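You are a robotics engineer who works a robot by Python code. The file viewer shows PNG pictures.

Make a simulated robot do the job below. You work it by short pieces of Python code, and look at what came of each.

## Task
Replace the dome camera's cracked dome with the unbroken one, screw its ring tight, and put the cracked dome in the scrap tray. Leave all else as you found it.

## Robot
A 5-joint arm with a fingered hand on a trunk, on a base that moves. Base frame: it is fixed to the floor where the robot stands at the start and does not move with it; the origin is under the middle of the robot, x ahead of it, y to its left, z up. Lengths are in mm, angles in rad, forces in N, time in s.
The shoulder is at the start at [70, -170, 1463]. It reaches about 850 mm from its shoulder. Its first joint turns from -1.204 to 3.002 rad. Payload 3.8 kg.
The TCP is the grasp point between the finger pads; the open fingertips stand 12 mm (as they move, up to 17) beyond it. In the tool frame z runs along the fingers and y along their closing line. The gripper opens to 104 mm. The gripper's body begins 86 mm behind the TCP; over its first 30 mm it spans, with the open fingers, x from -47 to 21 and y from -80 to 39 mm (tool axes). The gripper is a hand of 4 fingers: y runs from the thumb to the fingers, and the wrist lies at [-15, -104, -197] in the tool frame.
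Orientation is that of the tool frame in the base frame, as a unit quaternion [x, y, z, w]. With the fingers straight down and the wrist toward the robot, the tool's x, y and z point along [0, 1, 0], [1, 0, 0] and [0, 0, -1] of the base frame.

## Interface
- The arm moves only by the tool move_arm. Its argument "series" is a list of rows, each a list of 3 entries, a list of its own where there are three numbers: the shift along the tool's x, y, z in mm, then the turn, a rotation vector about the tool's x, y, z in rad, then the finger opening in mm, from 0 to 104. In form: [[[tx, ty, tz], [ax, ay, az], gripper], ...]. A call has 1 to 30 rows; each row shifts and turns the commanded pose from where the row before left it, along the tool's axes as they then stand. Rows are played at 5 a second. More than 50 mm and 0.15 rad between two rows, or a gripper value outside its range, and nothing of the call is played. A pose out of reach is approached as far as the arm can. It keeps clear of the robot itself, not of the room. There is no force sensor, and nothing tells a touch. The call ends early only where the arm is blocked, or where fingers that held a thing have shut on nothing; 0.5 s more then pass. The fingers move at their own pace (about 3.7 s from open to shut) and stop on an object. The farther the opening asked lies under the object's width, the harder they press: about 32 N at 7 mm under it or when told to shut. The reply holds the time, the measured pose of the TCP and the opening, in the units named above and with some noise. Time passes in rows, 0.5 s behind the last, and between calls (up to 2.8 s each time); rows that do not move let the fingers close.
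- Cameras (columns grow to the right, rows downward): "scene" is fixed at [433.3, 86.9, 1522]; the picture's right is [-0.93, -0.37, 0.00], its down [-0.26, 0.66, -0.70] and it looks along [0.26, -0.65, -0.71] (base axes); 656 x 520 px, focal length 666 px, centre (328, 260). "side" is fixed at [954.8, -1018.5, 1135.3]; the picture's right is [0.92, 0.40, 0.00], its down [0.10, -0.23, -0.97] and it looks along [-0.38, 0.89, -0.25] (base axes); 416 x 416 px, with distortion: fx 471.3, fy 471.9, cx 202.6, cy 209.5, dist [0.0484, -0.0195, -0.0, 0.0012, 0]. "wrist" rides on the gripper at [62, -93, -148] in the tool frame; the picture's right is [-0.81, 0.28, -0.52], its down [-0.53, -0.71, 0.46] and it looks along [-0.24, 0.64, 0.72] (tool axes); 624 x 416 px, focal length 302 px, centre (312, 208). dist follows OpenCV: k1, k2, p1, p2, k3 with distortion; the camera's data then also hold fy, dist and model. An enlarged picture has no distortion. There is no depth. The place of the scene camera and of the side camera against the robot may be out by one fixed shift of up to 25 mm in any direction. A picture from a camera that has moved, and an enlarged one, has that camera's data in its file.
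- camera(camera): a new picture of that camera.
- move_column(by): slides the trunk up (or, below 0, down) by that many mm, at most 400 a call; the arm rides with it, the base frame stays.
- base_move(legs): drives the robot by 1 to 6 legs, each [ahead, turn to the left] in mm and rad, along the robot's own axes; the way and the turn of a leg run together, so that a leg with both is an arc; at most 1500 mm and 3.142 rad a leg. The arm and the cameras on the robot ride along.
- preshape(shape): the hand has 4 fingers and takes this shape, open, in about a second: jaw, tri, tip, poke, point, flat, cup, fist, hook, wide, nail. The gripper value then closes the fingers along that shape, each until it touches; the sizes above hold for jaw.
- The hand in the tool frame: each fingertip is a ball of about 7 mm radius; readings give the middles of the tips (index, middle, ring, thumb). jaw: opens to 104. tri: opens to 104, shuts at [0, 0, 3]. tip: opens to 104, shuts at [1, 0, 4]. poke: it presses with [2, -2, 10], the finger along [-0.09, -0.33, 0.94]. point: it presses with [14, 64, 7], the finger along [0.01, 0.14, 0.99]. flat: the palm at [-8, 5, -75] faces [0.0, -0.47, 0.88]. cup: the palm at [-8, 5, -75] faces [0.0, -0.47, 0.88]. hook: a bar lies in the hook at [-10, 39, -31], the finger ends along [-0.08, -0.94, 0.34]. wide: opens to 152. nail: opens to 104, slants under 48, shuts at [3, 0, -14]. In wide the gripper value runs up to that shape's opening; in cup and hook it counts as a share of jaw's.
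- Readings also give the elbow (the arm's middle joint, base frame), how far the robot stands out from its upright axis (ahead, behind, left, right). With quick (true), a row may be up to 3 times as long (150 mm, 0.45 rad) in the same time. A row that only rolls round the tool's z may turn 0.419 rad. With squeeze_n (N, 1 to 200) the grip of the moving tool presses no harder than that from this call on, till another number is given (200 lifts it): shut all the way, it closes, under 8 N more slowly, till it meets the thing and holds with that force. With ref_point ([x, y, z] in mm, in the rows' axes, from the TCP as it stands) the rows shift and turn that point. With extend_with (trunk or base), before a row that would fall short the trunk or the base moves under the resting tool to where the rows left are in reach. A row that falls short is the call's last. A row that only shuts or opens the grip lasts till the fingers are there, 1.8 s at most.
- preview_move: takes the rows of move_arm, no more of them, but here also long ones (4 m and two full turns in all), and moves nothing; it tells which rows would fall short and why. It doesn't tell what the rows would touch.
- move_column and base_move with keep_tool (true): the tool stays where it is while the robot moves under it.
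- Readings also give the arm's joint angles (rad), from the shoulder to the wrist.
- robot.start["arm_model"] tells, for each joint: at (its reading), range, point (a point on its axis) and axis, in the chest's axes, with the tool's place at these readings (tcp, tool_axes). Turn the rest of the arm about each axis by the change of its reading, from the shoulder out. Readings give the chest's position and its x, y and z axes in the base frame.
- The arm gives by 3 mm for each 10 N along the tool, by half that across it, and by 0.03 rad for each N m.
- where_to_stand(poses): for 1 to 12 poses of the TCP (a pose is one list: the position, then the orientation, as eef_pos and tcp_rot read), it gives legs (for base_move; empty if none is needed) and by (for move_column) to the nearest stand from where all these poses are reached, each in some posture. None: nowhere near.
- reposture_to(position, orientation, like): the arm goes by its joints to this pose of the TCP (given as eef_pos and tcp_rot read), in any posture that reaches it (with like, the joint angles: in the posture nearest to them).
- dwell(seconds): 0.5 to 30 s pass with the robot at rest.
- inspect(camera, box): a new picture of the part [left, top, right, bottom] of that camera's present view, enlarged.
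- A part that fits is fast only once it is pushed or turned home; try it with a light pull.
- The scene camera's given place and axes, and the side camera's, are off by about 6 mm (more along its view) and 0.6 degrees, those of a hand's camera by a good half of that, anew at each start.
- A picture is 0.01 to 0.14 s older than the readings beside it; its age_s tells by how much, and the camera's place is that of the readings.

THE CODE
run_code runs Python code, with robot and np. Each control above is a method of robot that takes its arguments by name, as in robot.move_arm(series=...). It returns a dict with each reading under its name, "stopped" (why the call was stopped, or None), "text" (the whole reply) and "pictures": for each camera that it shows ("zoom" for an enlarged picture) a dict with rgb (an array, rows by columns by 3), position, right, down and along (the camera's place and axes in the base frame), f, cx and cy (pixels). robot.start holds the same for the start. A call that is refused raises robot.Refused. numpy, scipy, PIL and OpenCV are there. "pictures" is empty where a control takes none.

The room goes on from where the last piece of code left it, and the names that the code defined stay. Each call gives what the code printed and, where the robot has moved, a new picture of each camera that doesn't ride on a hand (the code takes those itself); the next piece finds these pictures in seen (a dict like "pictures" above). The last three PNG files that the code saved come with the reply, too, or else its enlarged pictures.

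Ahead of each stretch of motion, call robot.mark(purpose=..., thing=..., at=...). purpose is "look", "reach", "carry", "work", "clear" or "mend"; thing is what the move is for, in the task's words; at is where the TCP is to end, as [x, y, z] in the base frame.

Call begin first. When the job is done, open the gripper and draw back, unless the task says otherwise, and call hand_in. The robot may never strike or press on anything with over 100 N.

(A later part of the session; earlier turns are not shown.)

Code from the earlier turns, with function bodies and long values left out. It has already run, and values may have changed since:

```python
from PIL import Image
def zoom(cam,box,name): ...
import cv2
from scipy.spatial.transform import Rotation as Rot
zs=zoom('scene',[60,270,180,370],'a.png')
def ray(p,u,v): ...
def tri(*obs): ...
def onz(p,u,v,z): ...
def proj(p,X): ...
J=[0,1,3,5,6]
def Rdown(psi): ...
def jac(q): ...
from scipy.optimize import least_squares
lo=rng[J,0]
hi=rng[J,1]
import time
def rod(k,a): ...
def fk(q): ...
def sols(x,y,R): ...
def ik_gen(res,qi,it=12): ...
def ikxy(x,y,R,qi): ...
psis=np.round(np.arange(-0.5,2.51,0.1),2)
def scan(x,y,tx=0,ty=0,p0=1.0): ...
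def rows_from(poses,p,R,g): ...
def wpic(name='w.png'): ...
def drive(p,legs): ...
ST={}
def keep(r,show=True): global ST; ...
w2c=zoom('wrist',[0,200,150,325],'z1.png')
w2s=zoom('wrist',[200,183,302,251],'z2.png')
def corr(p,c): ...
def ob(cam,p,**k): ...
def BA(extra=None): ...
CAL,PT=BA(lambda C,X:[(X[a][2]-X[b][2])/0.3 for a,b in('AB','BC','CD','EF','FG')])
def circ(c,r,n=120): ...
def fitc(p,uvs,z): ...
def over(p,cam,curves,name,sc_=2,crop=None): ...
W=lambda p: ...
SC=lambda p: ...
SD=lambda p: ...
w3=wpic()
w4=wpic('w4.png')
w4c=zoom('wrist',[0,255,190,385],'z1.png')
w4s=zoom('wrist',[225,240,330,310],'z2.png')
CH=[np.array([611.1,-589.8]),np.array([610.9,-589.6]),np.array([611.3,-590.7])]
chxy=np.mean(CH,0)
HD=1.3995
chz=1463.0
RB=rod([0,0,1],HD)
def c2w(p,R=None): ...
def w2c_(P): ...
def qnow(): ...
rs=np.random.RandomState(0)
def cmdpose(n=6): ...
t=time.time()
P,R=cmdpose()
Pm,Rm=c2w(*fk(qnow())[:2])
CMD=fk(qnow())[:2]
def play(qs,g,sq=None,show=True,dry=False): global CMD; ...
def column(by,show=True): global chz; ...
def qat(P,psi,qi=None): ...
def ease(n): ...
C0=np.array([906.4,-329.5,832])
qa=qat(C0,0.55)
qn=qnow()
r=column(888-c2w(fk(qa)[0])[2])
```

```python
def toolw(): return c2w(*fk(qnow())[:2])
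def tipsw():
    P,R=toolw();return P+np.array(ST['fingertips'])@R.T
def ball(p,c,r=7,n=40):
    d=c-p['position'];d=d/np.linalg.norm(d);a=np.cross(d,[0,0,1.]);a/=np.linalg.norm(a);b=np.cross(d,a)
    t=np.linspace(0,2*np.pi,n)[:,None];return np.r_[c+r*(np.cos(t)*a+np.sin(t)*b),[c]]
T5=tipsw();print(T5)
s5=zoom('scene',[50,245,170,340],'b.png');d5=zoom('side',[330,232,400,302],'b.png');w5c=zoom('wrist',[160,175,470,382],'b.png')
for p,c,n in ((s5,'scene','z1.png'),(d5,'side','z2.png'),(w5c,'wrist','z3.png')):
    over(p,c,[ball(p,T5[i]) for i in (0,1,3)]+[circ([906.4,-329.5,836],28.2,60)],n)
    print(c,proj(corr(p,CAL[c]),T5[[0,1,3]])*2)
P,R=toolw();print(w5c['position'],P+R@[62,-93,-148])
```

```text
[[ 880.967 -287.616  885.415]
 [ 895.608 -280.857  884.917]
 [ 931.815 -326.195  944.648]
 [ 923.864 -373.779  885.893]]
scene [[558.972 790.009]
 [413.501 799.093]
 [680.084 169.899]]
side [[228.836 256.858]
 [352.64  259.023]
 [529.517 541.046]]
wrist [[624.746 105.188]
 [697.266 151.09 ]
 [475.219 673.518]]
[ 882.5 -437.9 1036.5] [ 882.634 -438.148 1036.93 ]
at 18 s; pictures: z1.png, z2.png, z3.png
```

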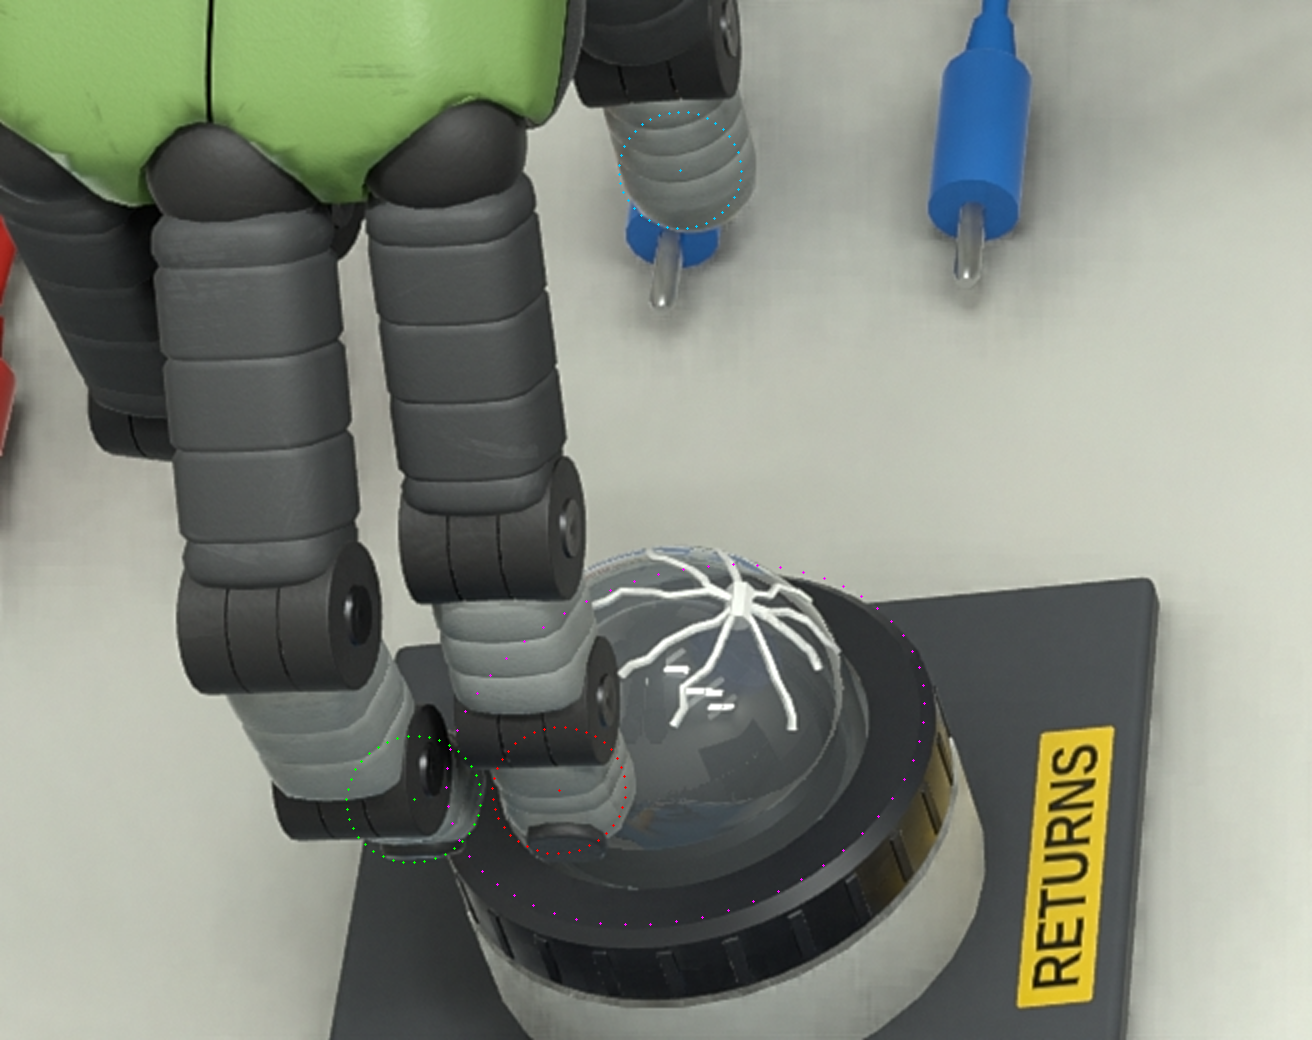

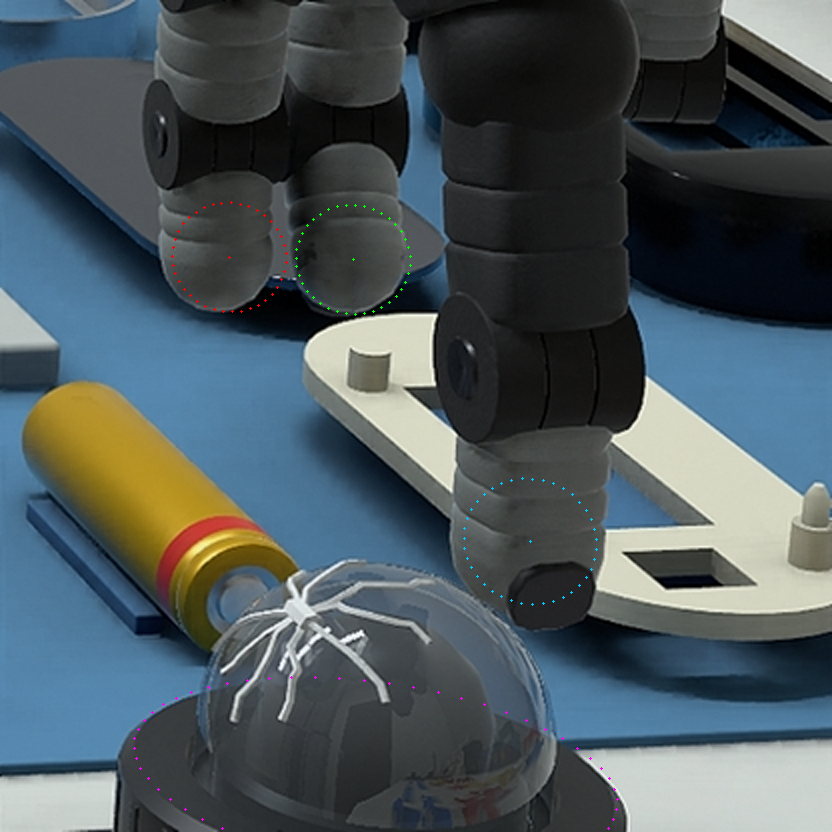

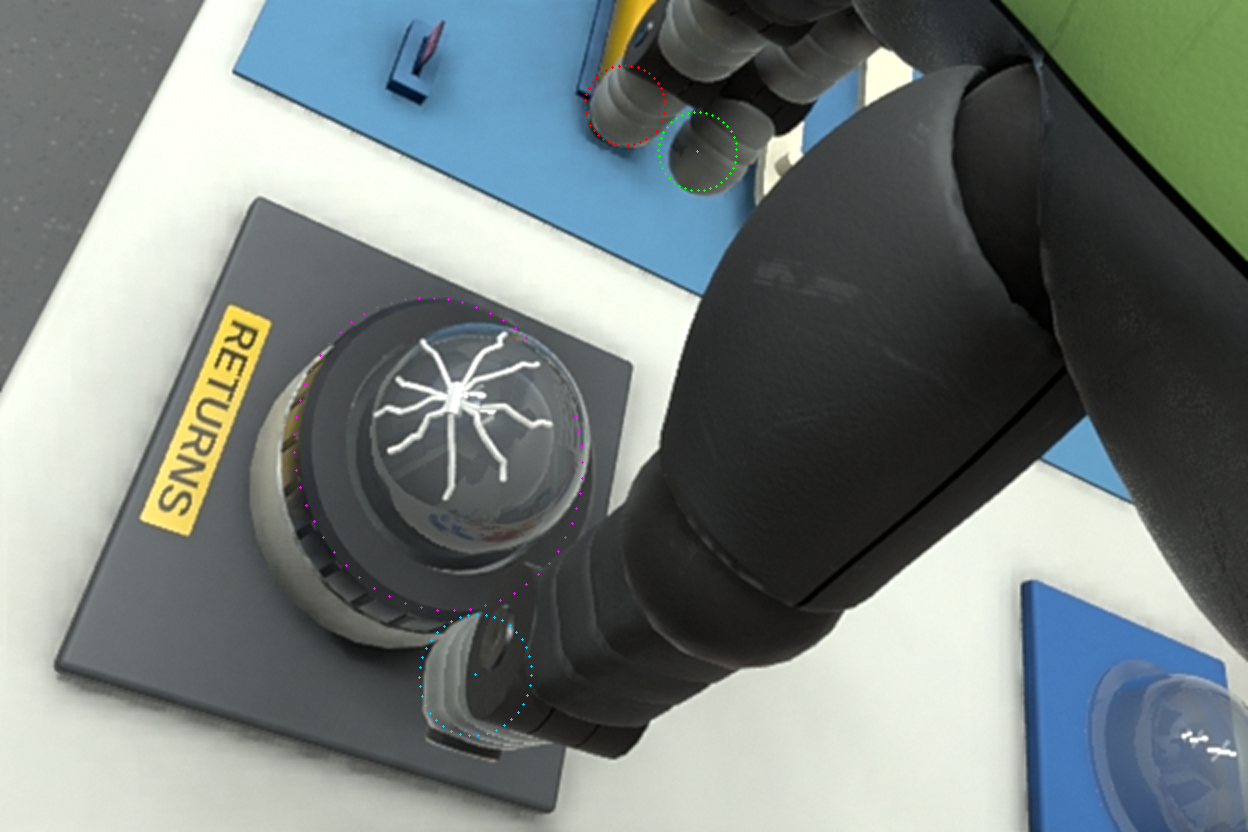

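```python
ob('wrist',w5c,A=(128.5,98.5),B=(28,332),C=(276,404),D=(316.5,182),K=(228,199),ti=(314.5,53.5),tm=(353.5,78))
ob('side',d5,ti=(108,128),tm=(173,129),tt=(263.5,271),K=(151,306))
ob('scene',s5,tt=(344,83),ti=(285,395),K=(370,300))
ex=lambda C,X:[(X[a][2]-X[b][2])/0.3 for a,b in('AB','BC','CD','EF','FG')]+list(np.r_[X['ti']-T5[0],X['tm']-T5[1],X['tt']-T5[3]]/0.8)
CAL,PT=BA(ex)
print(CAL);print(PT)
print('plate centre',np.mean([PT[k] for k in 'ABCD'],0),'pad centre',(PT['E']+PT['G'])/2)
for z in (835,836,837):
    print(z,fitc(W(w2c),[(67,172),(80,125),(130,82),(220,65),(290,90),(320,140),(300,195),(240,238),(170,249),(100,230)],z)[0],
      fitc(SC(zs),[(177,250),(200,290),(260,310),(330,295),(385,255),(406,205),(385,160)],z)[0])
zp=PT['E'][2]+1.5
print('spare',fitc(W(w2s),[(195,165),(205,130),(240,103),(200,200),(240,255),(290,280),(330,284),(370,268),(395,225)],zp),
  fitc(W(w4s),[(218,185),(228,145),(260,109),(300,97),(228,240),(265,285),(325,306),(370,295),(400,262)],zp))
GP=np.array([0,0,3.5])   # the grip's middle in the tool frame
def ikyaw(pc,psi,qi,gp=GP):
    Rd=Rdown(psi)
    def f(q):
        p,R,_=fk(q);E=R@Rd.T
        return np.r_[p+R@gp-pc,150*(E[1,0]-E[0,1]),0]
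    # 4 conditions on 5 joints: the least tilt decides
    def g(q):
        p,R,_=fk(q);E=R@Rd.T
        return np.r_[p+R@gp-pc,150*(E[1,0]-E[0,1]),3*R[0,2],3*R[1,2]]
    q,e=ik_gen(g,qi,20)
    p,R,_=fk(q)
    return q,Rot.from_matrix(Rd.T@R).as_rotvec()
pc=w2c_(np.mean([PT[k] for k in 'ABCD'],0))
for h in (-380,-384,-388,-392):
    q=qa;pc[2]=h-3.5;print(h)
    for ps in np.arange(0.55,2.06,0.15):
        q,e=ikyaw(pc,ps,q);print('  ',round(ps,2),q,e)
```

```text
cost 50.699144868876324 126 sd [0.645 0.599 0.746 0.001 0.002 0.001] [0.444 0.486 0.709]
{'wrist': array([ 0.334,  0.047,  1.747, -0.007,  0.   ,  0.002]), 'scene': array([-3.965,  5.73 , 10.331, -0.006, -0.002, -0.001]), 'side': array([-0.033,  0.628, 23.081, -0.001,  0.001,  0.003])}
{'A': array([ 842.349, -309.205,  805.925]), 'B': array([ 887.768, -391.656,  806.195]), 'C': array([ 970.416, -346.029,  806.291]), 'D': array([ 925.178, -263.737,  806.483]), 'E': array([1108.293, -173.703,  806.82 ]), 'F': array([1042.03 , -210.32 ,  806.663]), 'G': array([1078.243, -276.256,  806.753]), 'H': array([1143.052, -240.438,  809.099]), 'K': array([ 897.7  , -335.32 ,  858.767]), 'ti': array([ 880.285, -287.677,  885.379]), 'tm': array([ 895.602, -280.775,  885.022]), 'tt': array([ 923.585, -373.454,  886.019])}
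plate centre [ 906.428 -327.657  806.223] pad centre [1093.268 -224.98   806.786]
835 [ 905.841 -327.333   28.105] [ 907.658 -329.552   28.216]
836 [ 906.038 -327.68    28.026] [ 906.963 -328.938   28.174]
837 [ 906.234 -328.028   27.946] [ 906.268 -328.324   28.132]
spare (array([1095.353, -220.906,   25.71 ]), np.float64(0.40724071133564976)) (array([1096.211, -221.605,   25.52 ]), np.float64(0.2183915355138808))
-380
   0.55 [-0.948  1.71   2.409 -0.503  1.271] [-0.008  0.011 -0.   ]
   0.7 [-0.963  1.805  2.396 -0.454  1.207] [ 0.025 -0.035  0.   ]
   0.85 [-0.976  1.888  2.387 -0.412  1.129] [ 0.06  -0.079  0.   ]
   1.0 [-0.989  1.965  2.381 -0.38   1.044] [ 0.098 -0.12   0.   ]
   1.15 [-1.002  2.035  2.38  -0.359  0.948] [ 0.139 -0.161  0.   ]
   1.3 [-0.999  1.991  2.383 -0.33   0.746] [ 0.131 -0.234  0.004]
   1.45 [-1.004  2.007  2.38  -0.298  0.607] [ 0.151 -0.281  0.009]
   1.6 [-1.019  2.076  2.384 -0.292  0.512] [ 0.205 -0.306  0.009]
   1.75 [-1.034  2.138  2.396 -0.309  0.406] [ 0.269 -0.332  0.008]
   1.9 [-1.05   2.185  2.414 -0.342  0.285] [ 0.338 -0.357  0.008]
   2.05 [-1.066  2.227  2.432 -0.38   0.162] [ 0.409 -0.372  0.007]
-384
   0.55 [-0.946  1.668  2.384 -0.454  1.246] [-0.03   0.033 -0.   ]
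   0.7 [-0.963  1.775  2.365 -0.392  1.197] [ 0.003 -0.004  0.   ]
   0.85 [-0.978  1.869  2.35  -0.338  1.134] [ 0.038 -0.04   0.   ]
   1.0 [-0.992  1.955  2.339 -0.295  1.06 ] [ 0.074 -0.075  0.   ]
   1.15 [-1.006  2.033  2.335 -0.27   0.973] [ 0.114 -0.112  0.   ]
   1.3 [-1.018  2.084  2.342 -0.266  0.854] [ 0.152 -0.161  0.   ]
   1.45 [-1.008  1.999  2.342 -0.222  0.617] [ 0.118 -0.252  0.009]
   1.6 [-1.022  2.061  2.347 -0.218  0.513] [ 0.169 -0.286  0.009]
   1.75 [-1.037  2.135  2.358 -0.232  0.419] [ 0.232 -0.308  0.009]
   1.9 [-1.053  2.184  2.382 -0.279  0.294] [ 0.306 -0.341  0.008]
   2.05 [-1.07   2.225  2.405 -0.328  0.166] [ 0.381 -0.363  0.007]
-388
   0.55 [-0.942  1.611  2.36  -0.407  1.204] [-0.061  0.05  -0.   ]
   0.7 [-0.96   1.723  2.333 -0.326  1.167] [-0.031  0.023 -0.   ]
   0.85 [-0.976  1.823  2.306 -0.246  1.119] [-0.003  0.002 -0.   ]
   1.0 [-0.991  1.92   2.273 -0.156  1.07 ] [ 0.024 -0.006  0.   ]
   1.15 [-0.999  1.959  2.216 -0.009  0.981] [-0.    -0.001  0.   ]
   1.3 [-1.009  2.001  2.203  0.04   0.861] [ 0.005 -0.048  0.   ]
   1.45 [-1.025  2.083  2.19   0.083  0.779] [ 0.035 -0.071  0.   ]
   1.6 [-1.045  2.181  2.164  0.145  0.72 ] [ 0.064 -0.065  0.   ]
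   1.75 [-1.066  2.271  2.128  0.227  0.657] [ 0.074 -0.05  -0.   ]
   1.9 [-1.088  2.354  2.086  0.32   0.587] [ 0.068 -0.032 -0.   ]
   2.05 [-1.114  2.432  2.036  0.423  0.51 ] [ 0.047 -0.014 -0.   ]
-392
   0.55 [-0.935  1.541  2.339 -0.367  1.145] [-0.099  0.056 -0.   ]
   0.7 [-0.952  1.642  2.306 -0.269  1.104] [-0.081  0.033 -0.   ]
   0.85 [-0.965  1.715  2.271 -0.17   1.033] [-0.076  0.008 -0.   ]
   1.0 [-0.974  1.757  2.253 -0.105  0.918] [-0.076 -0.047 -0.   ]
   1.15 [-0.997  1.9    2.257 -0.1    0.887] [ 0.    -0.078 -0.001]
   1.3 [-1.015  2.005  2.224 -0.013  0.845] [ 0.03  -0.072 -0.001]
   1.45 [-1.033  2.105  2.225 -0.005  0.775] [ 0.083 -0.098 -0.   ]
   1.6 [-1.051  2.186  2.183  0.094  0.709] [ 0.09  -0.083 -0.001]
   1.75 [-1.075  2.295  2.169  0.124  0.656] [ 0.132 -0.072 -0.   ]
   1.9 [-1.096  2.369  2.111  0.252  0.587] [ 0.108 -0.043 -0.   ]
   2.05 [-1.121  2.442  2.054  0.372  0.51 ] [ 0.077 -0.02  -0.   ]
at 18 s; pictures: none, as the robot has not moved
```

```python
CC=np.array([906.3,-328.1]);pc=w2c_([*CC,830]);print(pc)
q=qa
for ps in np.arange(0.5,2.11,0.1):
    q,z,e=ikxy(pc[0],pc[1],Rdown(ps),q)
    n=np.linalg.svd(jac(q))[0][:,-1];n=n/n[2];Rd=Rdown(ps)
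    print(round(ps,1),round(z,1),q,'n tool',Rd.T@n[:3],Rd.T@n[3:])
def stroke(p0,p1,n,h=None,pitch=3.0,cc=None,wy=0.05,verbose=True):
    c=w2c_([*(CC if cc is None else cc),830]);ps=np.linspace(p0,p1,n+1);Q=[];q=qa;Z=[]
    for p in ps:
        q=qat([*(CC if cc is None else cc),830],p,q if Q else None);Q.append(q);Z.append(fk(q)[0][2])
    def dev(v):
        D=[]
        for q,p in zip(v[1:].reshape(-1,5),ps):
            P,R,_=fk(q);Rd=Rdown(p);E=Rd.T@R
            D.append(np.r_[Rd.T@(P+R@GP-[c[0],c[1],v[0]-GP[2]+pitch*(p-p0)/6.283]),0.5*np.array([E[2,1]-E[1,2],E[0,2]-E[2,0],E[1,0]-E[0,1]])])
        return np.array(D)
    def f(v):
        D=dev(v)
        return np.r_[((D[1:]-D[0])/[0.8,0.8,1.2,0.03,wy,0.003]).ravel(),D[0]/[0.15,0.15,0.01 if h is None else 0.5,0.008,0.015,0.003],[] if h is None else [(v[0]-h)*100]]
    s=least_squares(f,np.r_[np.mean(Z) if h is None else h,np.ravel(Q)],x_scale='jac')
    D=dev(s.x)
    if verbose: print((p0,p1),'h',round(s.x[0],1),'grip',D[0],'\n    min',(D-D[0]).min(0),'max',(D-D[0]).max(0))
    return s.x[1:].reshape(-1,5),s.x[0],D
for a,b in ((0.55,1.6),(0.65,1.7),(0.7,1.75),(0.7,2.0),(1.6,0.55),(2.0,0.6),(1.45,0.6)):
    stroke(a,b,8)
```

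```text
[ 308.42  -246.231 -437.613]
0.5 -375.5 [-0.943  1.712  2.443 -0.576  1.307] n tool [-0.697 -1.104 -1.   ] [-71.839 131.648 -63.101]
0.6 -380.9 [-0.954  1.736  2.401 -0.478  1.247] n tool [-0.511 -1.114 -1.   ] [-69.745  98.214 -45.993]
0.7 -384.7 [-0.964  1.768  2.362 -0.384  1.193] n tool [-0.341 -1.11  -1.   ] [-62.84   68.791 -31.42 ]
0.8 -387.2 [-0.973  1.805  2.326 -0.295  1.143] n tool [-0.185 -1.096 -1.   ] [-52.929  42.925 -19.071]
0.9 -388.6 [-0.981  1.846  2.292 -0.209  1.095] n tool [-0.039 -1.075 -1.   ] [-40.953  20.146  -8.672]
1.0 -389.0 [-0.989  1.889  2.26  -0.126  1.049] n tool [ 0.099 -1.05  -1.   ] [-27.409   0.091  -0.032]
1.1 -388.7 [-0.996  1.935  2.23  -0.048  1.004] n tool [ 0.23 -1.02 -1.  ] [-12.571 -17.48    6.957]
1.2 -387.7 [-1.003  1.982  2.202  0.028  0.958] n tool [ 0.357 -0.987 -1.   ] [  3.399 -32.695  12.326]
1.3 -386.3 [-1.011  2.031  2.176  0.1    0.912] n tool [ 0.48 -0.95 -1.  ] [ 20.379 -45.581  16.043]
1.4 -384.5 [-1.018  2.081  2.15   0.168  0.864] n tool [ 0.6  -0.91 -1.  ] [ 38.25  -56.076  18.017]
1.5 -382.7 [-1.027  2.131  2.127  0.232  0.816] n tool [ 0.719 -0.867 -1.   ] [ 56.86  -64.031  18.101]
1.6 -381.0 [-1.036  2.182  2.104  0.293  0.766] n tool [ 0.837 -0.82  -1.   ] [ 75.993 -69.215  16.102]
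1.7 -379.6 [-1.047  2.234  2.082  0.349  0.714] n tool [ 0.953 -0.77  -1.   ] [ 95.339 -71.32   11.784]
1.8 -378.7 [-1.059  2.286  2.061  0.4    0.66 ] n tool [ 1.068 -0.716 -1.   ] [114.468 -69.973   4.881]
1.9 -378.7 [-1.075  2.339  2.039  0.447  0.604] n tool [ 1.18  -0.658 -1.   ] [132.813 -64.748  -4.884]
2.0 -379.8 [-1.093  2.393  2.018  0.487  0.546] n tool [ 1.288 -0.595 -1.   ] [149.666 -55.195 -17.781]
2.1 -382.4 [-1.115  2.447  1.997  0.522  0.486] n tool [ 1.389 -0.529 -1.   ] [164.217 -40.851 -34.063]
(0.55, 1.6) h -382.7 grip [-0.025  0.001 -0.    -0.004  0.037 -0.001] 
    min [-0.12  -0.113 -0.307 -0.007 -0.114 -0.   ] max [0.113 0.629 1.26  0.047 0.098 0.   ]
(0.65, 1.7) h -384.6 grip [-0.006  0.002 -0.    -0.001  0.019 -0.   ] 
    min [-0.117 -0.151 -0.439 -0.005 -0.067 -0.   ] max [0.177 0.506 1.126 0.03  0.09  0.   ]
(0.7, 1.75) h -385.2 grip [ 0.     0.003 -0.     0.001  0.008 -0.   ] 
    min [-0.115 -0.145 -0.441 -0.004 -0.059 -0.   ] max [0.187 0.476 0.974 0.03  0.07  0.   ]
(0.7, 2.0) h -385.1 grip [ 0.008  0.005 -0.     0.003  0.008 -0.   ] 
    min [-0.119 -0.142 -0.408 -0.004 -0.043 -0.   ] max [0.187 0.631 1.392 0.025 0.087 0.   ]
(1.6, 0.55) h -383.4 grip [ 0.023  0.011 -0.     0.011 -0.024  0.   ] 
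    min [-0.165 -0.196 -0.408 -0.018 -0.082 -0.   ] max [0.021 0.636 1.291 0.044 0.085 0.   ]
(2.0, 0.6) h -382.7 grip [ 0.038  0.017 -0.     0.016 -0.01  -0.   ] 
    min [-0.168 -0.117 -0.242 -0.01  -0.069 -0.   ] max [0.049 0.527 1.18  0.028 0.107 0.   ]
(1.45, 0.6) h -384.9 grip [ 0.016  0.007 -0.     0.007 -0.017  0.   ] 
    min [-0.141 -0.182 -0.374 -0.016 -0.054 -0.   ] max [0.017 0.504 1.053 0.032 0.073 0.   ]
at 18 s; pictures: none, as the robot has not moved
```

```python
QU,hU,D=stroke(0.65,2.0,10);print(D)
robot.mark(purpose='reach',thing="dome camera's ring",at=[906,-328,834])
r=play([QU[0]],76)
r=column(834.5-(chz+hU))
def views(tag=''):
    T=tipsw()
    s=zoom('scene',[55,275,175,370],'b.png');d=zoom('side',[324,266,400,342],'b.png');w=zoom('wrist',[190,175,430,335+20],'b.png')
    for p,n in ((s,'z1.png'),(d,'z2.png'),(w,'z3.png')):
        k=2 if p is d else 1.3
        Image.fromarray(cv2.resize(p['rgb'],None,fx=k,fy=k,interpolation=cv2.INTER_CUBIC)).save(n)
    return s,d,w
robot.mark(purpose='work',thing="dome camera's ring",at=[906,-328,834])
r=play([CMD],50,sq=32)
V1=views();print(tipsw())
```

```text
(0.65, 2.0) h -384.1 grip [ 0.002  0.005 -0.     0.002  0.015 -0.   ] 
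    min [-0.128 -0.122 -0.362 -0.006 -0.073 -0.   ] max [0.164 0.516 1.149 0.031 0.098 0.   ]
[[ 0.002  0.005 -0.     0.002  0.015 -0.   ]
 [ 0.042  0.186  0.367  0.017 -0.025 -0.   ]
 [ 0.036  0.441  0.883  0.034 -0.057 -0.   ]
 [-0.126  0.52   1.149 -0.001  0.114 -0.001]
 [-0.099  0.257  0.578 -0.004  0.071 -0.001]
 [-0.039  0.076  0.171 -0.001  0.033 -0.   ]
 [ 0.035 -0.04  -0.112  0.006  0.003 -0.   ]
 [ 0.105 -0.101 -0.287  0.014 -0.017 -0.   ]
 [ 0.154 -0.117 -0.362  0.022 -0.025 -0.   ]
 [ 0.165 -0.098 -0.337  0.026 -0.02  -0.   ]
 [ 0.12  -0.053 -0.212  0.021 -0.005 -0.001]]
{'time': 19.3, 'stopped': None, 'eef_pos': [907.3, -329.3, 882.8], 'tcp_rot': [-0.236, 0.972, -0.005, -0.007], 'grip_width': 70.2, 'fingertips': [[7.7, 42.1, 3.6], [-8.6, 41.6, 3.0], [-25.2, -8.4, -55.2], [0.2, -39.9, 4.2]], 'joint angles': [-0.963, 1.766, 0.0, 2.367, 0.0, -0.408, 1.241], 'robot x, y, heading': [609.5, -587.9, 1.399], 'chest position': [609.4, -591.8, 1266.8]}
  lag [ 0.86   0.146 -0.412] [-0.003 -0.001 -0.001] grip 70.2 stopped None
{'time': 20.4, 'stopped': None, 'eef_pos': [906.5, -328.2, 833.5], 'tcp_rot': [-0.236, 0.972, -0.004, -0.008], 'grip_width': 76.0, 'fingertips': [[7.7, 44.7, 4.0], [-8.9, 44.9, 3.9], [-25.3, -7.4, -55.5], [0.6, -46.0, 3.0]], 'joint angles': [-0.962, 1.765, 0.0, 2.368, 0.0, -0.41, 1.239], 'robot x, y, heading': [609.5, -587.9, 1.399], 'chest position': [611.1, -590.7, 1217.5]}
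  chz 1218.575808720208 1217.5 [-671.0, 269.0] tcp [ 907.279 -327.642  834.34 ] None
{'time': 21.8, 'stopped': None, 'eef_pos': [905.5, -328.8, 833.1], 'tcp_rot': [-0.236, 0.972, -0.005, -0.008], 'grip_width': 47.7, 'fingertips': [[8.1, 32.6, 4.0], [-8.5, 33.4, 4.5], [-24.3, -6.8, -59.4], [1.4, -34.1, 3.7]], 'joint angles': [-0.963, 1.763, 0.0, 2.368, 0.0, -0.408, 1.239], 'robot x, y, heading': [609.5, -588.0, 1.399], 'chest position': [611.0, -590.6, 1217.5]}
  lag [ 0.384 -0.165 -0.391] [-0.002  0.    -0.001] grip 47.7 stopped None
[[ 884.484 -303.057  830.102]
 [ 898.846 -294.716  829.329]
 [ 932.166 -322.421  893.135]
 [ 921.125 -359.191  830.577]]
at 22 s; pictures: scene, side, z1.png, z2.png, z3.png
```

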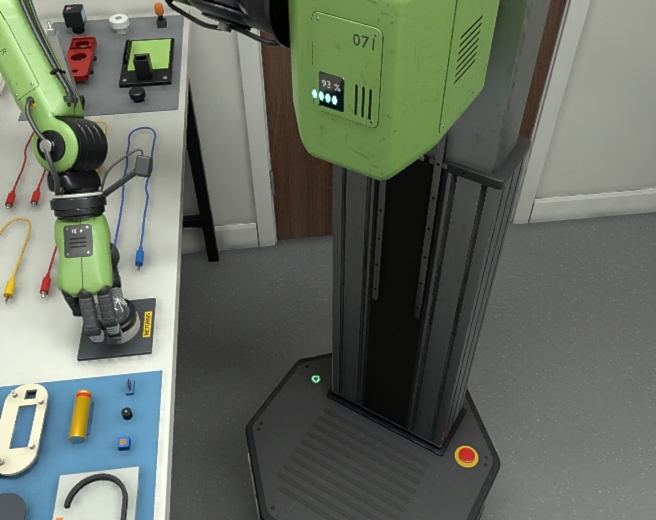

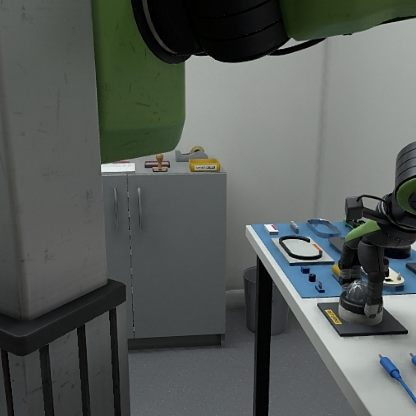

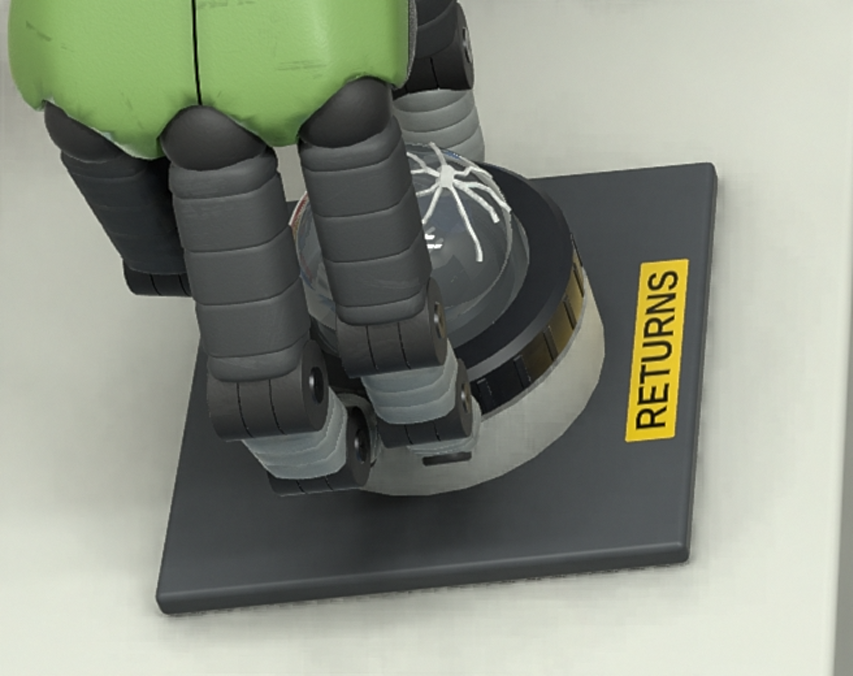

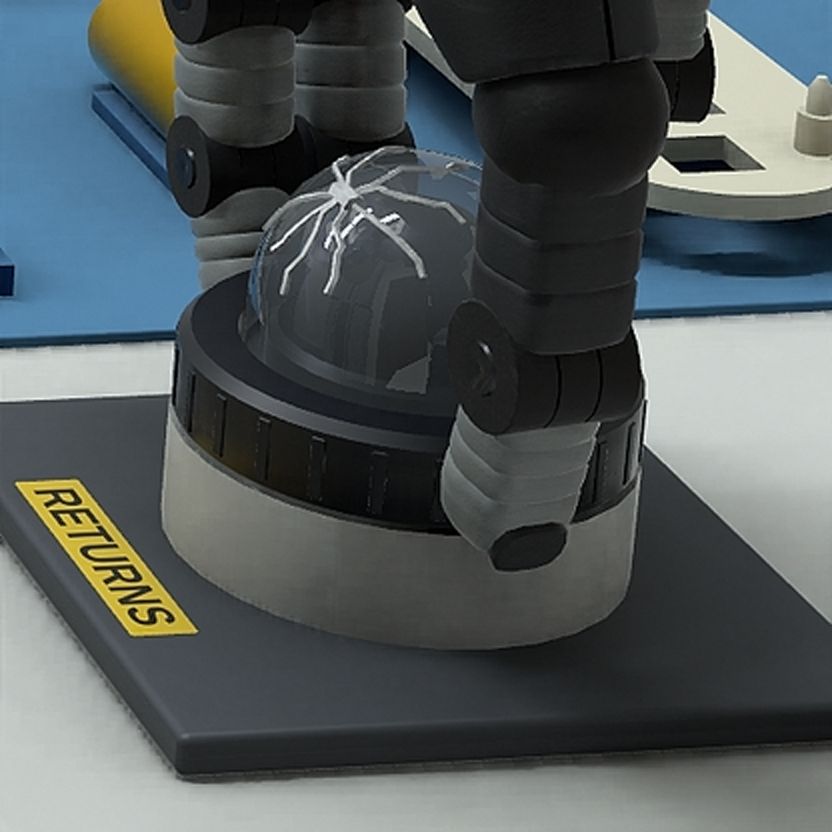

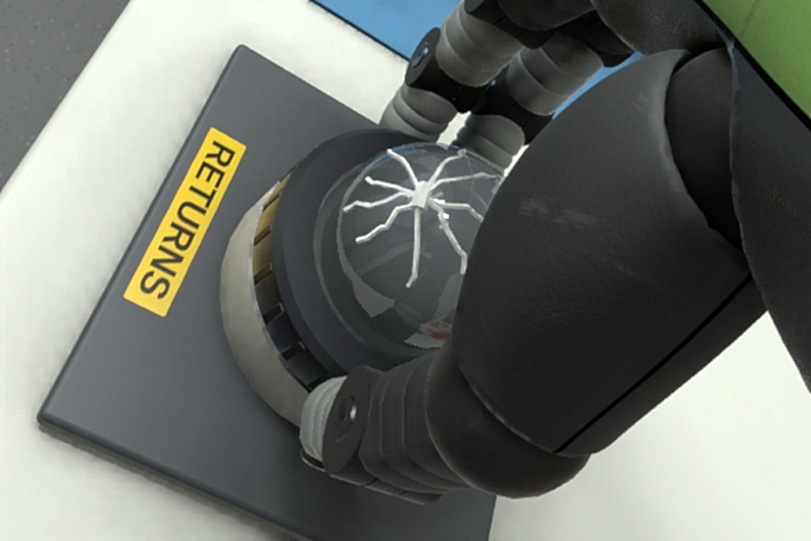

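```python
def stroke(p0,p1,n,h=None,pitch=3.0,cc=None,wy=0.035,verbose=True,qfix=None):
    c=w2c_([*(CC if cc is None else cc),830]);ps=np.linspace(p0,p1,n+1);Q=[];q=qa;Z=[]
    for p in ps:
        q=qat([*(CC if cc is None else cc),830],p,q if Q else None);Q.append(q);Z.append(fk(q)[0][2])
    def dev(v):
        D=[]
        for q,p in zip(v[1:].reshape(-1,5),ps):
            P,R,_=fk(q);Rd=Rdown(p);E=Rd.T@R
            D.append(np.r_[Rd.T@(P+R@GP-[c[0],c[1],v[0]-GP[2]+pitch*(p-p0)/6.283]),0.5*np.array([E[2,1]-E[1,2],E[0,2]-E[2,0],E[1,0]-E[0,1]])])
        return np.array(D)
    def f(v):
        D=dev(v)
        return np.r_[((D[1:]-D[0])/[0.9,0.9,1.1,0.025,wy,0.003]).ravel(),D[0]/[0.15,0.15,0.01 if h is None else 0.5,0.008,0.012,0.003],
                     (np.diff(D[:,3:5],axis=0)/0.02).ravel(),[] if h is None else [(v[0]-h)*100],[] if qfix is None else (v[1:6]-qfix)*1e4]
    s=least_squares(f,np.r_[np.mean(Z) if h is None else h,np.ravel(Q)],x_scale='jac')
    D=dev(s.x)
    if verbose: print((p0,p1),'h',round(s.x[0],1),'grip',D[0],'\n    min',(D-D[0]).min(0),'max',(D-D[0]).max(0))
    return s.x[1:].reshape(-1,5),s.x[0],D
q_g=QU[0].copy()
QU,hU,D=stroke(0.65,2.0,10,h=hU,qfix=q_g);print(D)
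rows=play(QU[1:],50,dry=True);print(np.array([r[0]+r[1] for r in rows]))
```

```text
(0.65, 2.0) h -384.1 grip [-0.     0.005 -0.     0.002  0.015 -0.   ] 
    min [-0.392 -0.342 -0.665  0.    -0.024 -0.   ] max [0.424 1.758 2.509 0.024 0.016 0.   ]
[[-0.     0.005 -0.     0.002  0.015 -0.   ]
 [ 0.168  0.826  1.12   0.018  0.003 -0.   ]
 [ 0.048  1.601  2.207  0.025  0.006 -0.   ]
 [-0.285  1.763  2.509  0.019  0.023 -0.001]
 [-0.392  1.101  1.635  0.009  0.032 -0.001]
 [-0.19   0.35   0.543  0.006  0.024 -0.001]
 [ 0.082 -0.105 -0.184  0.011  0.01  -0.   ]
 [ 0.299 -0.303 -0.551  0.019 -0.003 -0.   ]
 [ 0.424 -0.337 -0.665  0.025 -0.009 -0.   ]
 [ 0.421 -0.26  -0.571  0.026 -0.009 -0.   ]
 [ 0.125 -0.056 -0.149  0.021 -0.005 -0.   ]]
[[ 0.311  0.851  1.058  0.017 -0.013 -0.135]
 [ 0.092  0.799  1.009  0.007  0.    -0.135]
 [-0.142  0.179  0.232 -0.004  0.013 -0.135]
 [ 0.041 -0.658 -0.925 -0.006  0.007 -0.135]
 [ 0.318 -0.736 -1.141  0.001 -0.009 -0.135]
 [ 0.333 -0.45  -0.781  0.007 -0.016 -0.135]
 [ 0.23  -0.215 -0.427  0.008 -0.014 -0.135]
 [ 0.109 -0.075 -0.177  0.005 -0.009 -0.135]
 [-0.031  0.022  0.029 -0.    -0.003 -0.135]
 [-0.305  0.176  0.355 -0.006  0.001 -0.135]]
at 22 s; pictures: scene, side
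```

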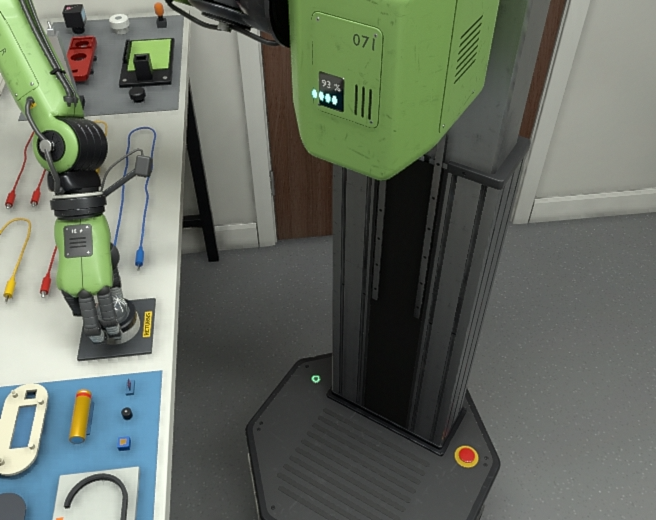

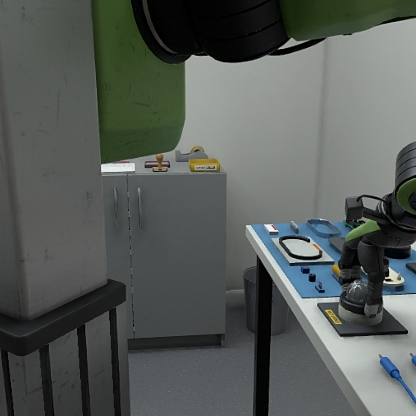

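```python
def ribs(p,cam,a0,a1,z=830,r=30.2,name=None):
    a=np.radians(np.arange(a0,a1,0.25));zz=np.arange(z+16,z-14,-0.125)
    A,Z=np.meshgrid(a,zz);X=np.c_[CC[0]+r*np.cos(A).ravel(),CC[1]+r*np.sin(A).ravel(),Z.ravel()]
    uv=proj(corr(p,CAL[cam]),X).reshape(*A.shape,2).astype(np.float32)-0.5
    return cv2.remap(np.ascontiguousarray(p['rgb']),uv[...,0],uv[...,1],cv2.INTER_CUBIC)
def strip(Vs,name='st.png'):
    im=np.vstack([np.hstack([ribs(v[1],'side',-160,-15),ribs(v[0],'scene',80,215)]) for v in Vs])
    Image.fromarray((255*(im/255.)**0.6).astype(np.uint8)).save(name)
robot.mark(purpose='work',thing="dome camera's ring",at=[906,-328,834])
r=play(QU[1:4],50)
V2=views();strip([V1,V2])
```

```text
{'time': 22.9, 'stopped': None, 'eef_pos': [904.1, -328.0, 832.5], 'tcp_rot': [-0.429, 0.903, -0.012, -0.004], 'grip_width': 51.3, 'fingertips': [[8.6, 30.7, 4.1], [-9.2, 31.3, 4.3], [-24.8, -4.4, -65.4], [-0.3, -36.7, 2.8]], 'joint angles': [-0.991, 1.957, 0.0, 2.244, 0.0, -0.079, 1.068], 'robot x, y, heading': [609.5, -588.0, 1.399], 'chest position': [610.4, -591.5, 1218.7]}
  lag [-0.082  0.585  0.433] [ 0.006 -0.003  0.002] grip 51.3 stopped None
at 23 s; pictures: scene, side, z2.png, z3.png, st.png
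```

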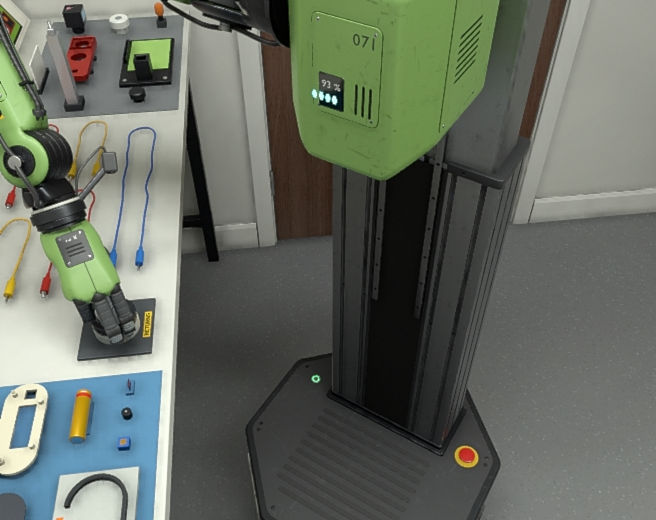

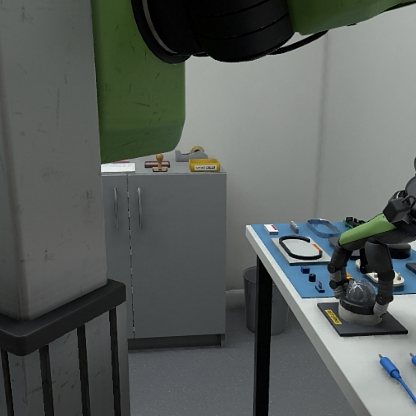

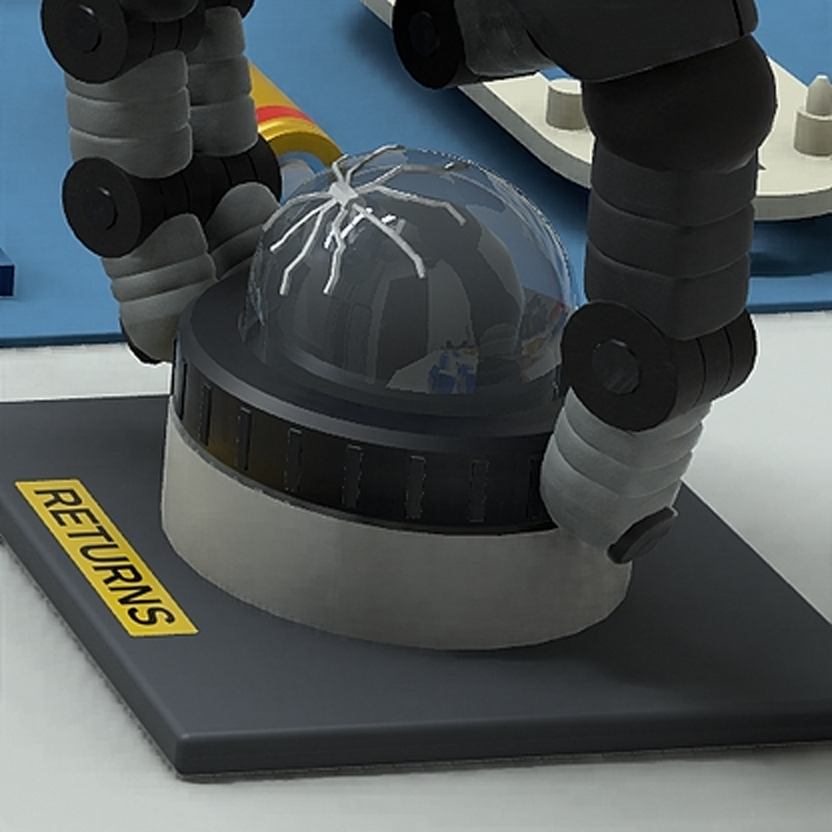

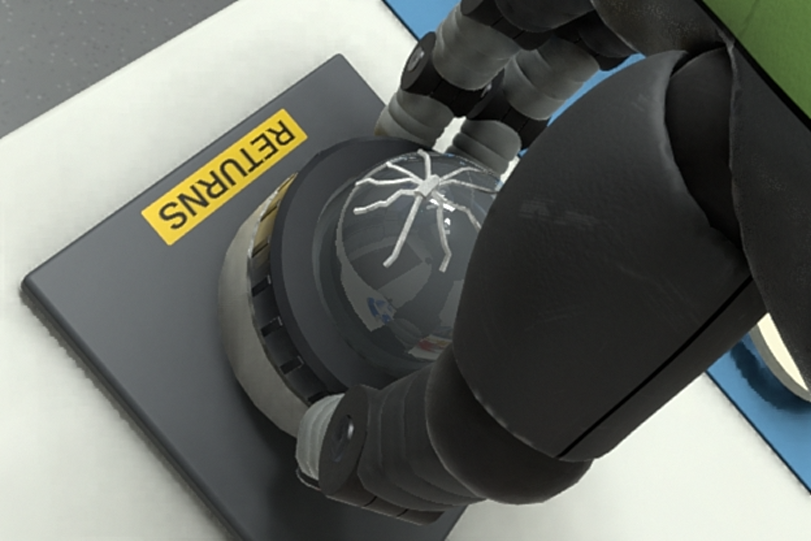

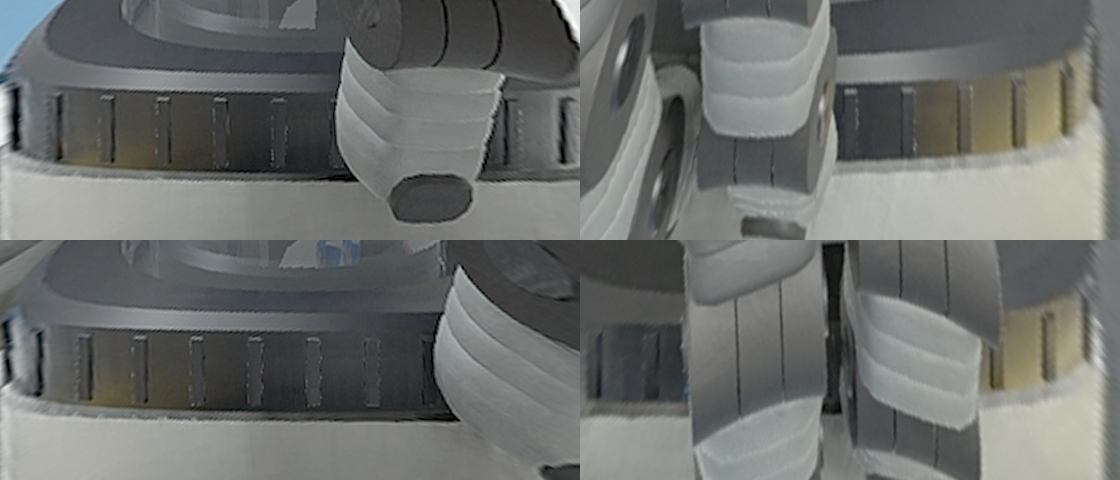

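```python
robot.mark(purpose='work',thing="dome camera's ring",at=[906,-328,834])
r=play(QU[4:],50)
V3=views()
def back(Q,op=74):
    return [CMD]+list(Q[-2::-1])+[fk(Q[0])[:2]],[op]*len(Q)+[50]
qs,g=back(QU)
r=play(qs,g)
V4=views()
r=play(QU[1:],50)
V5=views();strip([V1,V3,V4,V5])
```

```text
{'time': 24.8, 'stopped': None, 'eef_pos': [906.1, -328.2, 835.3], 'tcp_rot': [0.793, -0.61, 0.004, -0.008], 'grip_width': 52.3, 'fingertips': [[7.9, 33.1, 4.3], [-8.7, 33.1, 4.2], [-25.2, -4.0, -66.2], [0.1, -35.5, 3.1]], 'joint angles': [-1.101, 2.4, 0.0, 2.028, 0.0, 0.456, 0.545], 'robot x, y, heading': [609.5, -588.0, 1.399], 'chest position': [610.9, -590.1, 1219.3]}
  lag [ 0.027 -0.714 -0.202] [-0.004  0.002  0.   ] grip 52.3 stopped None
{'time': 29.6, 'stopped': None, 'eef_pos': [906.2, -329.6, 832.7], 'tcp_rot': [-0.239, 0.971, -0.002, -0.008], 'grip_width': 47.9, 'fingertips': [[8.3, 32.1, 3.9], [-8.7, 33.1, 4.2], [-25.3, -6.9, -61.1], [0.3, -34.3, 3.0]], 'joint angles': [-0.963, 1.756, 0.0, 2.365, 0.0, -0.403, 1.229], 'robot x, y, heading': [609.5, -587.9, 1.399], 'chest position': [610.8, -590.3, 1219.3]}
  lag [ 0.796 -0.314 -1.075] [0.001 0.    0.002] grip 47.9 stopped None
{'time': 32.1, 'stopped': None, 'eef_pos': [906.5, -328.3, 834.0], 'tcp_rot': [0.793, -0.61, 0.004, -0.008], 'grip_width': 51.3, 'fingertips': [[8.3, 32.1, 3.9], [-8.7, 33.1, 4.2], [-24.9, -4.4, -65.8], [0.3, -34.8, 3.7]], 'joint angles': [-1.101, 2.398, 0.0, 2.026, 0.0, 0.457, 0.543], 'robot x, y, heading': [609.5, -588.0, 1.399], 'chest position': [610.7, -590.5, 1219.4]}
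  lag [ 0.648 -0.263 -0.378] [-0.002  0.002 -0.   ] grip 51.3 stopped None
at 32 s; pictures: scene, side, z2.png, z3.png, st.png
```

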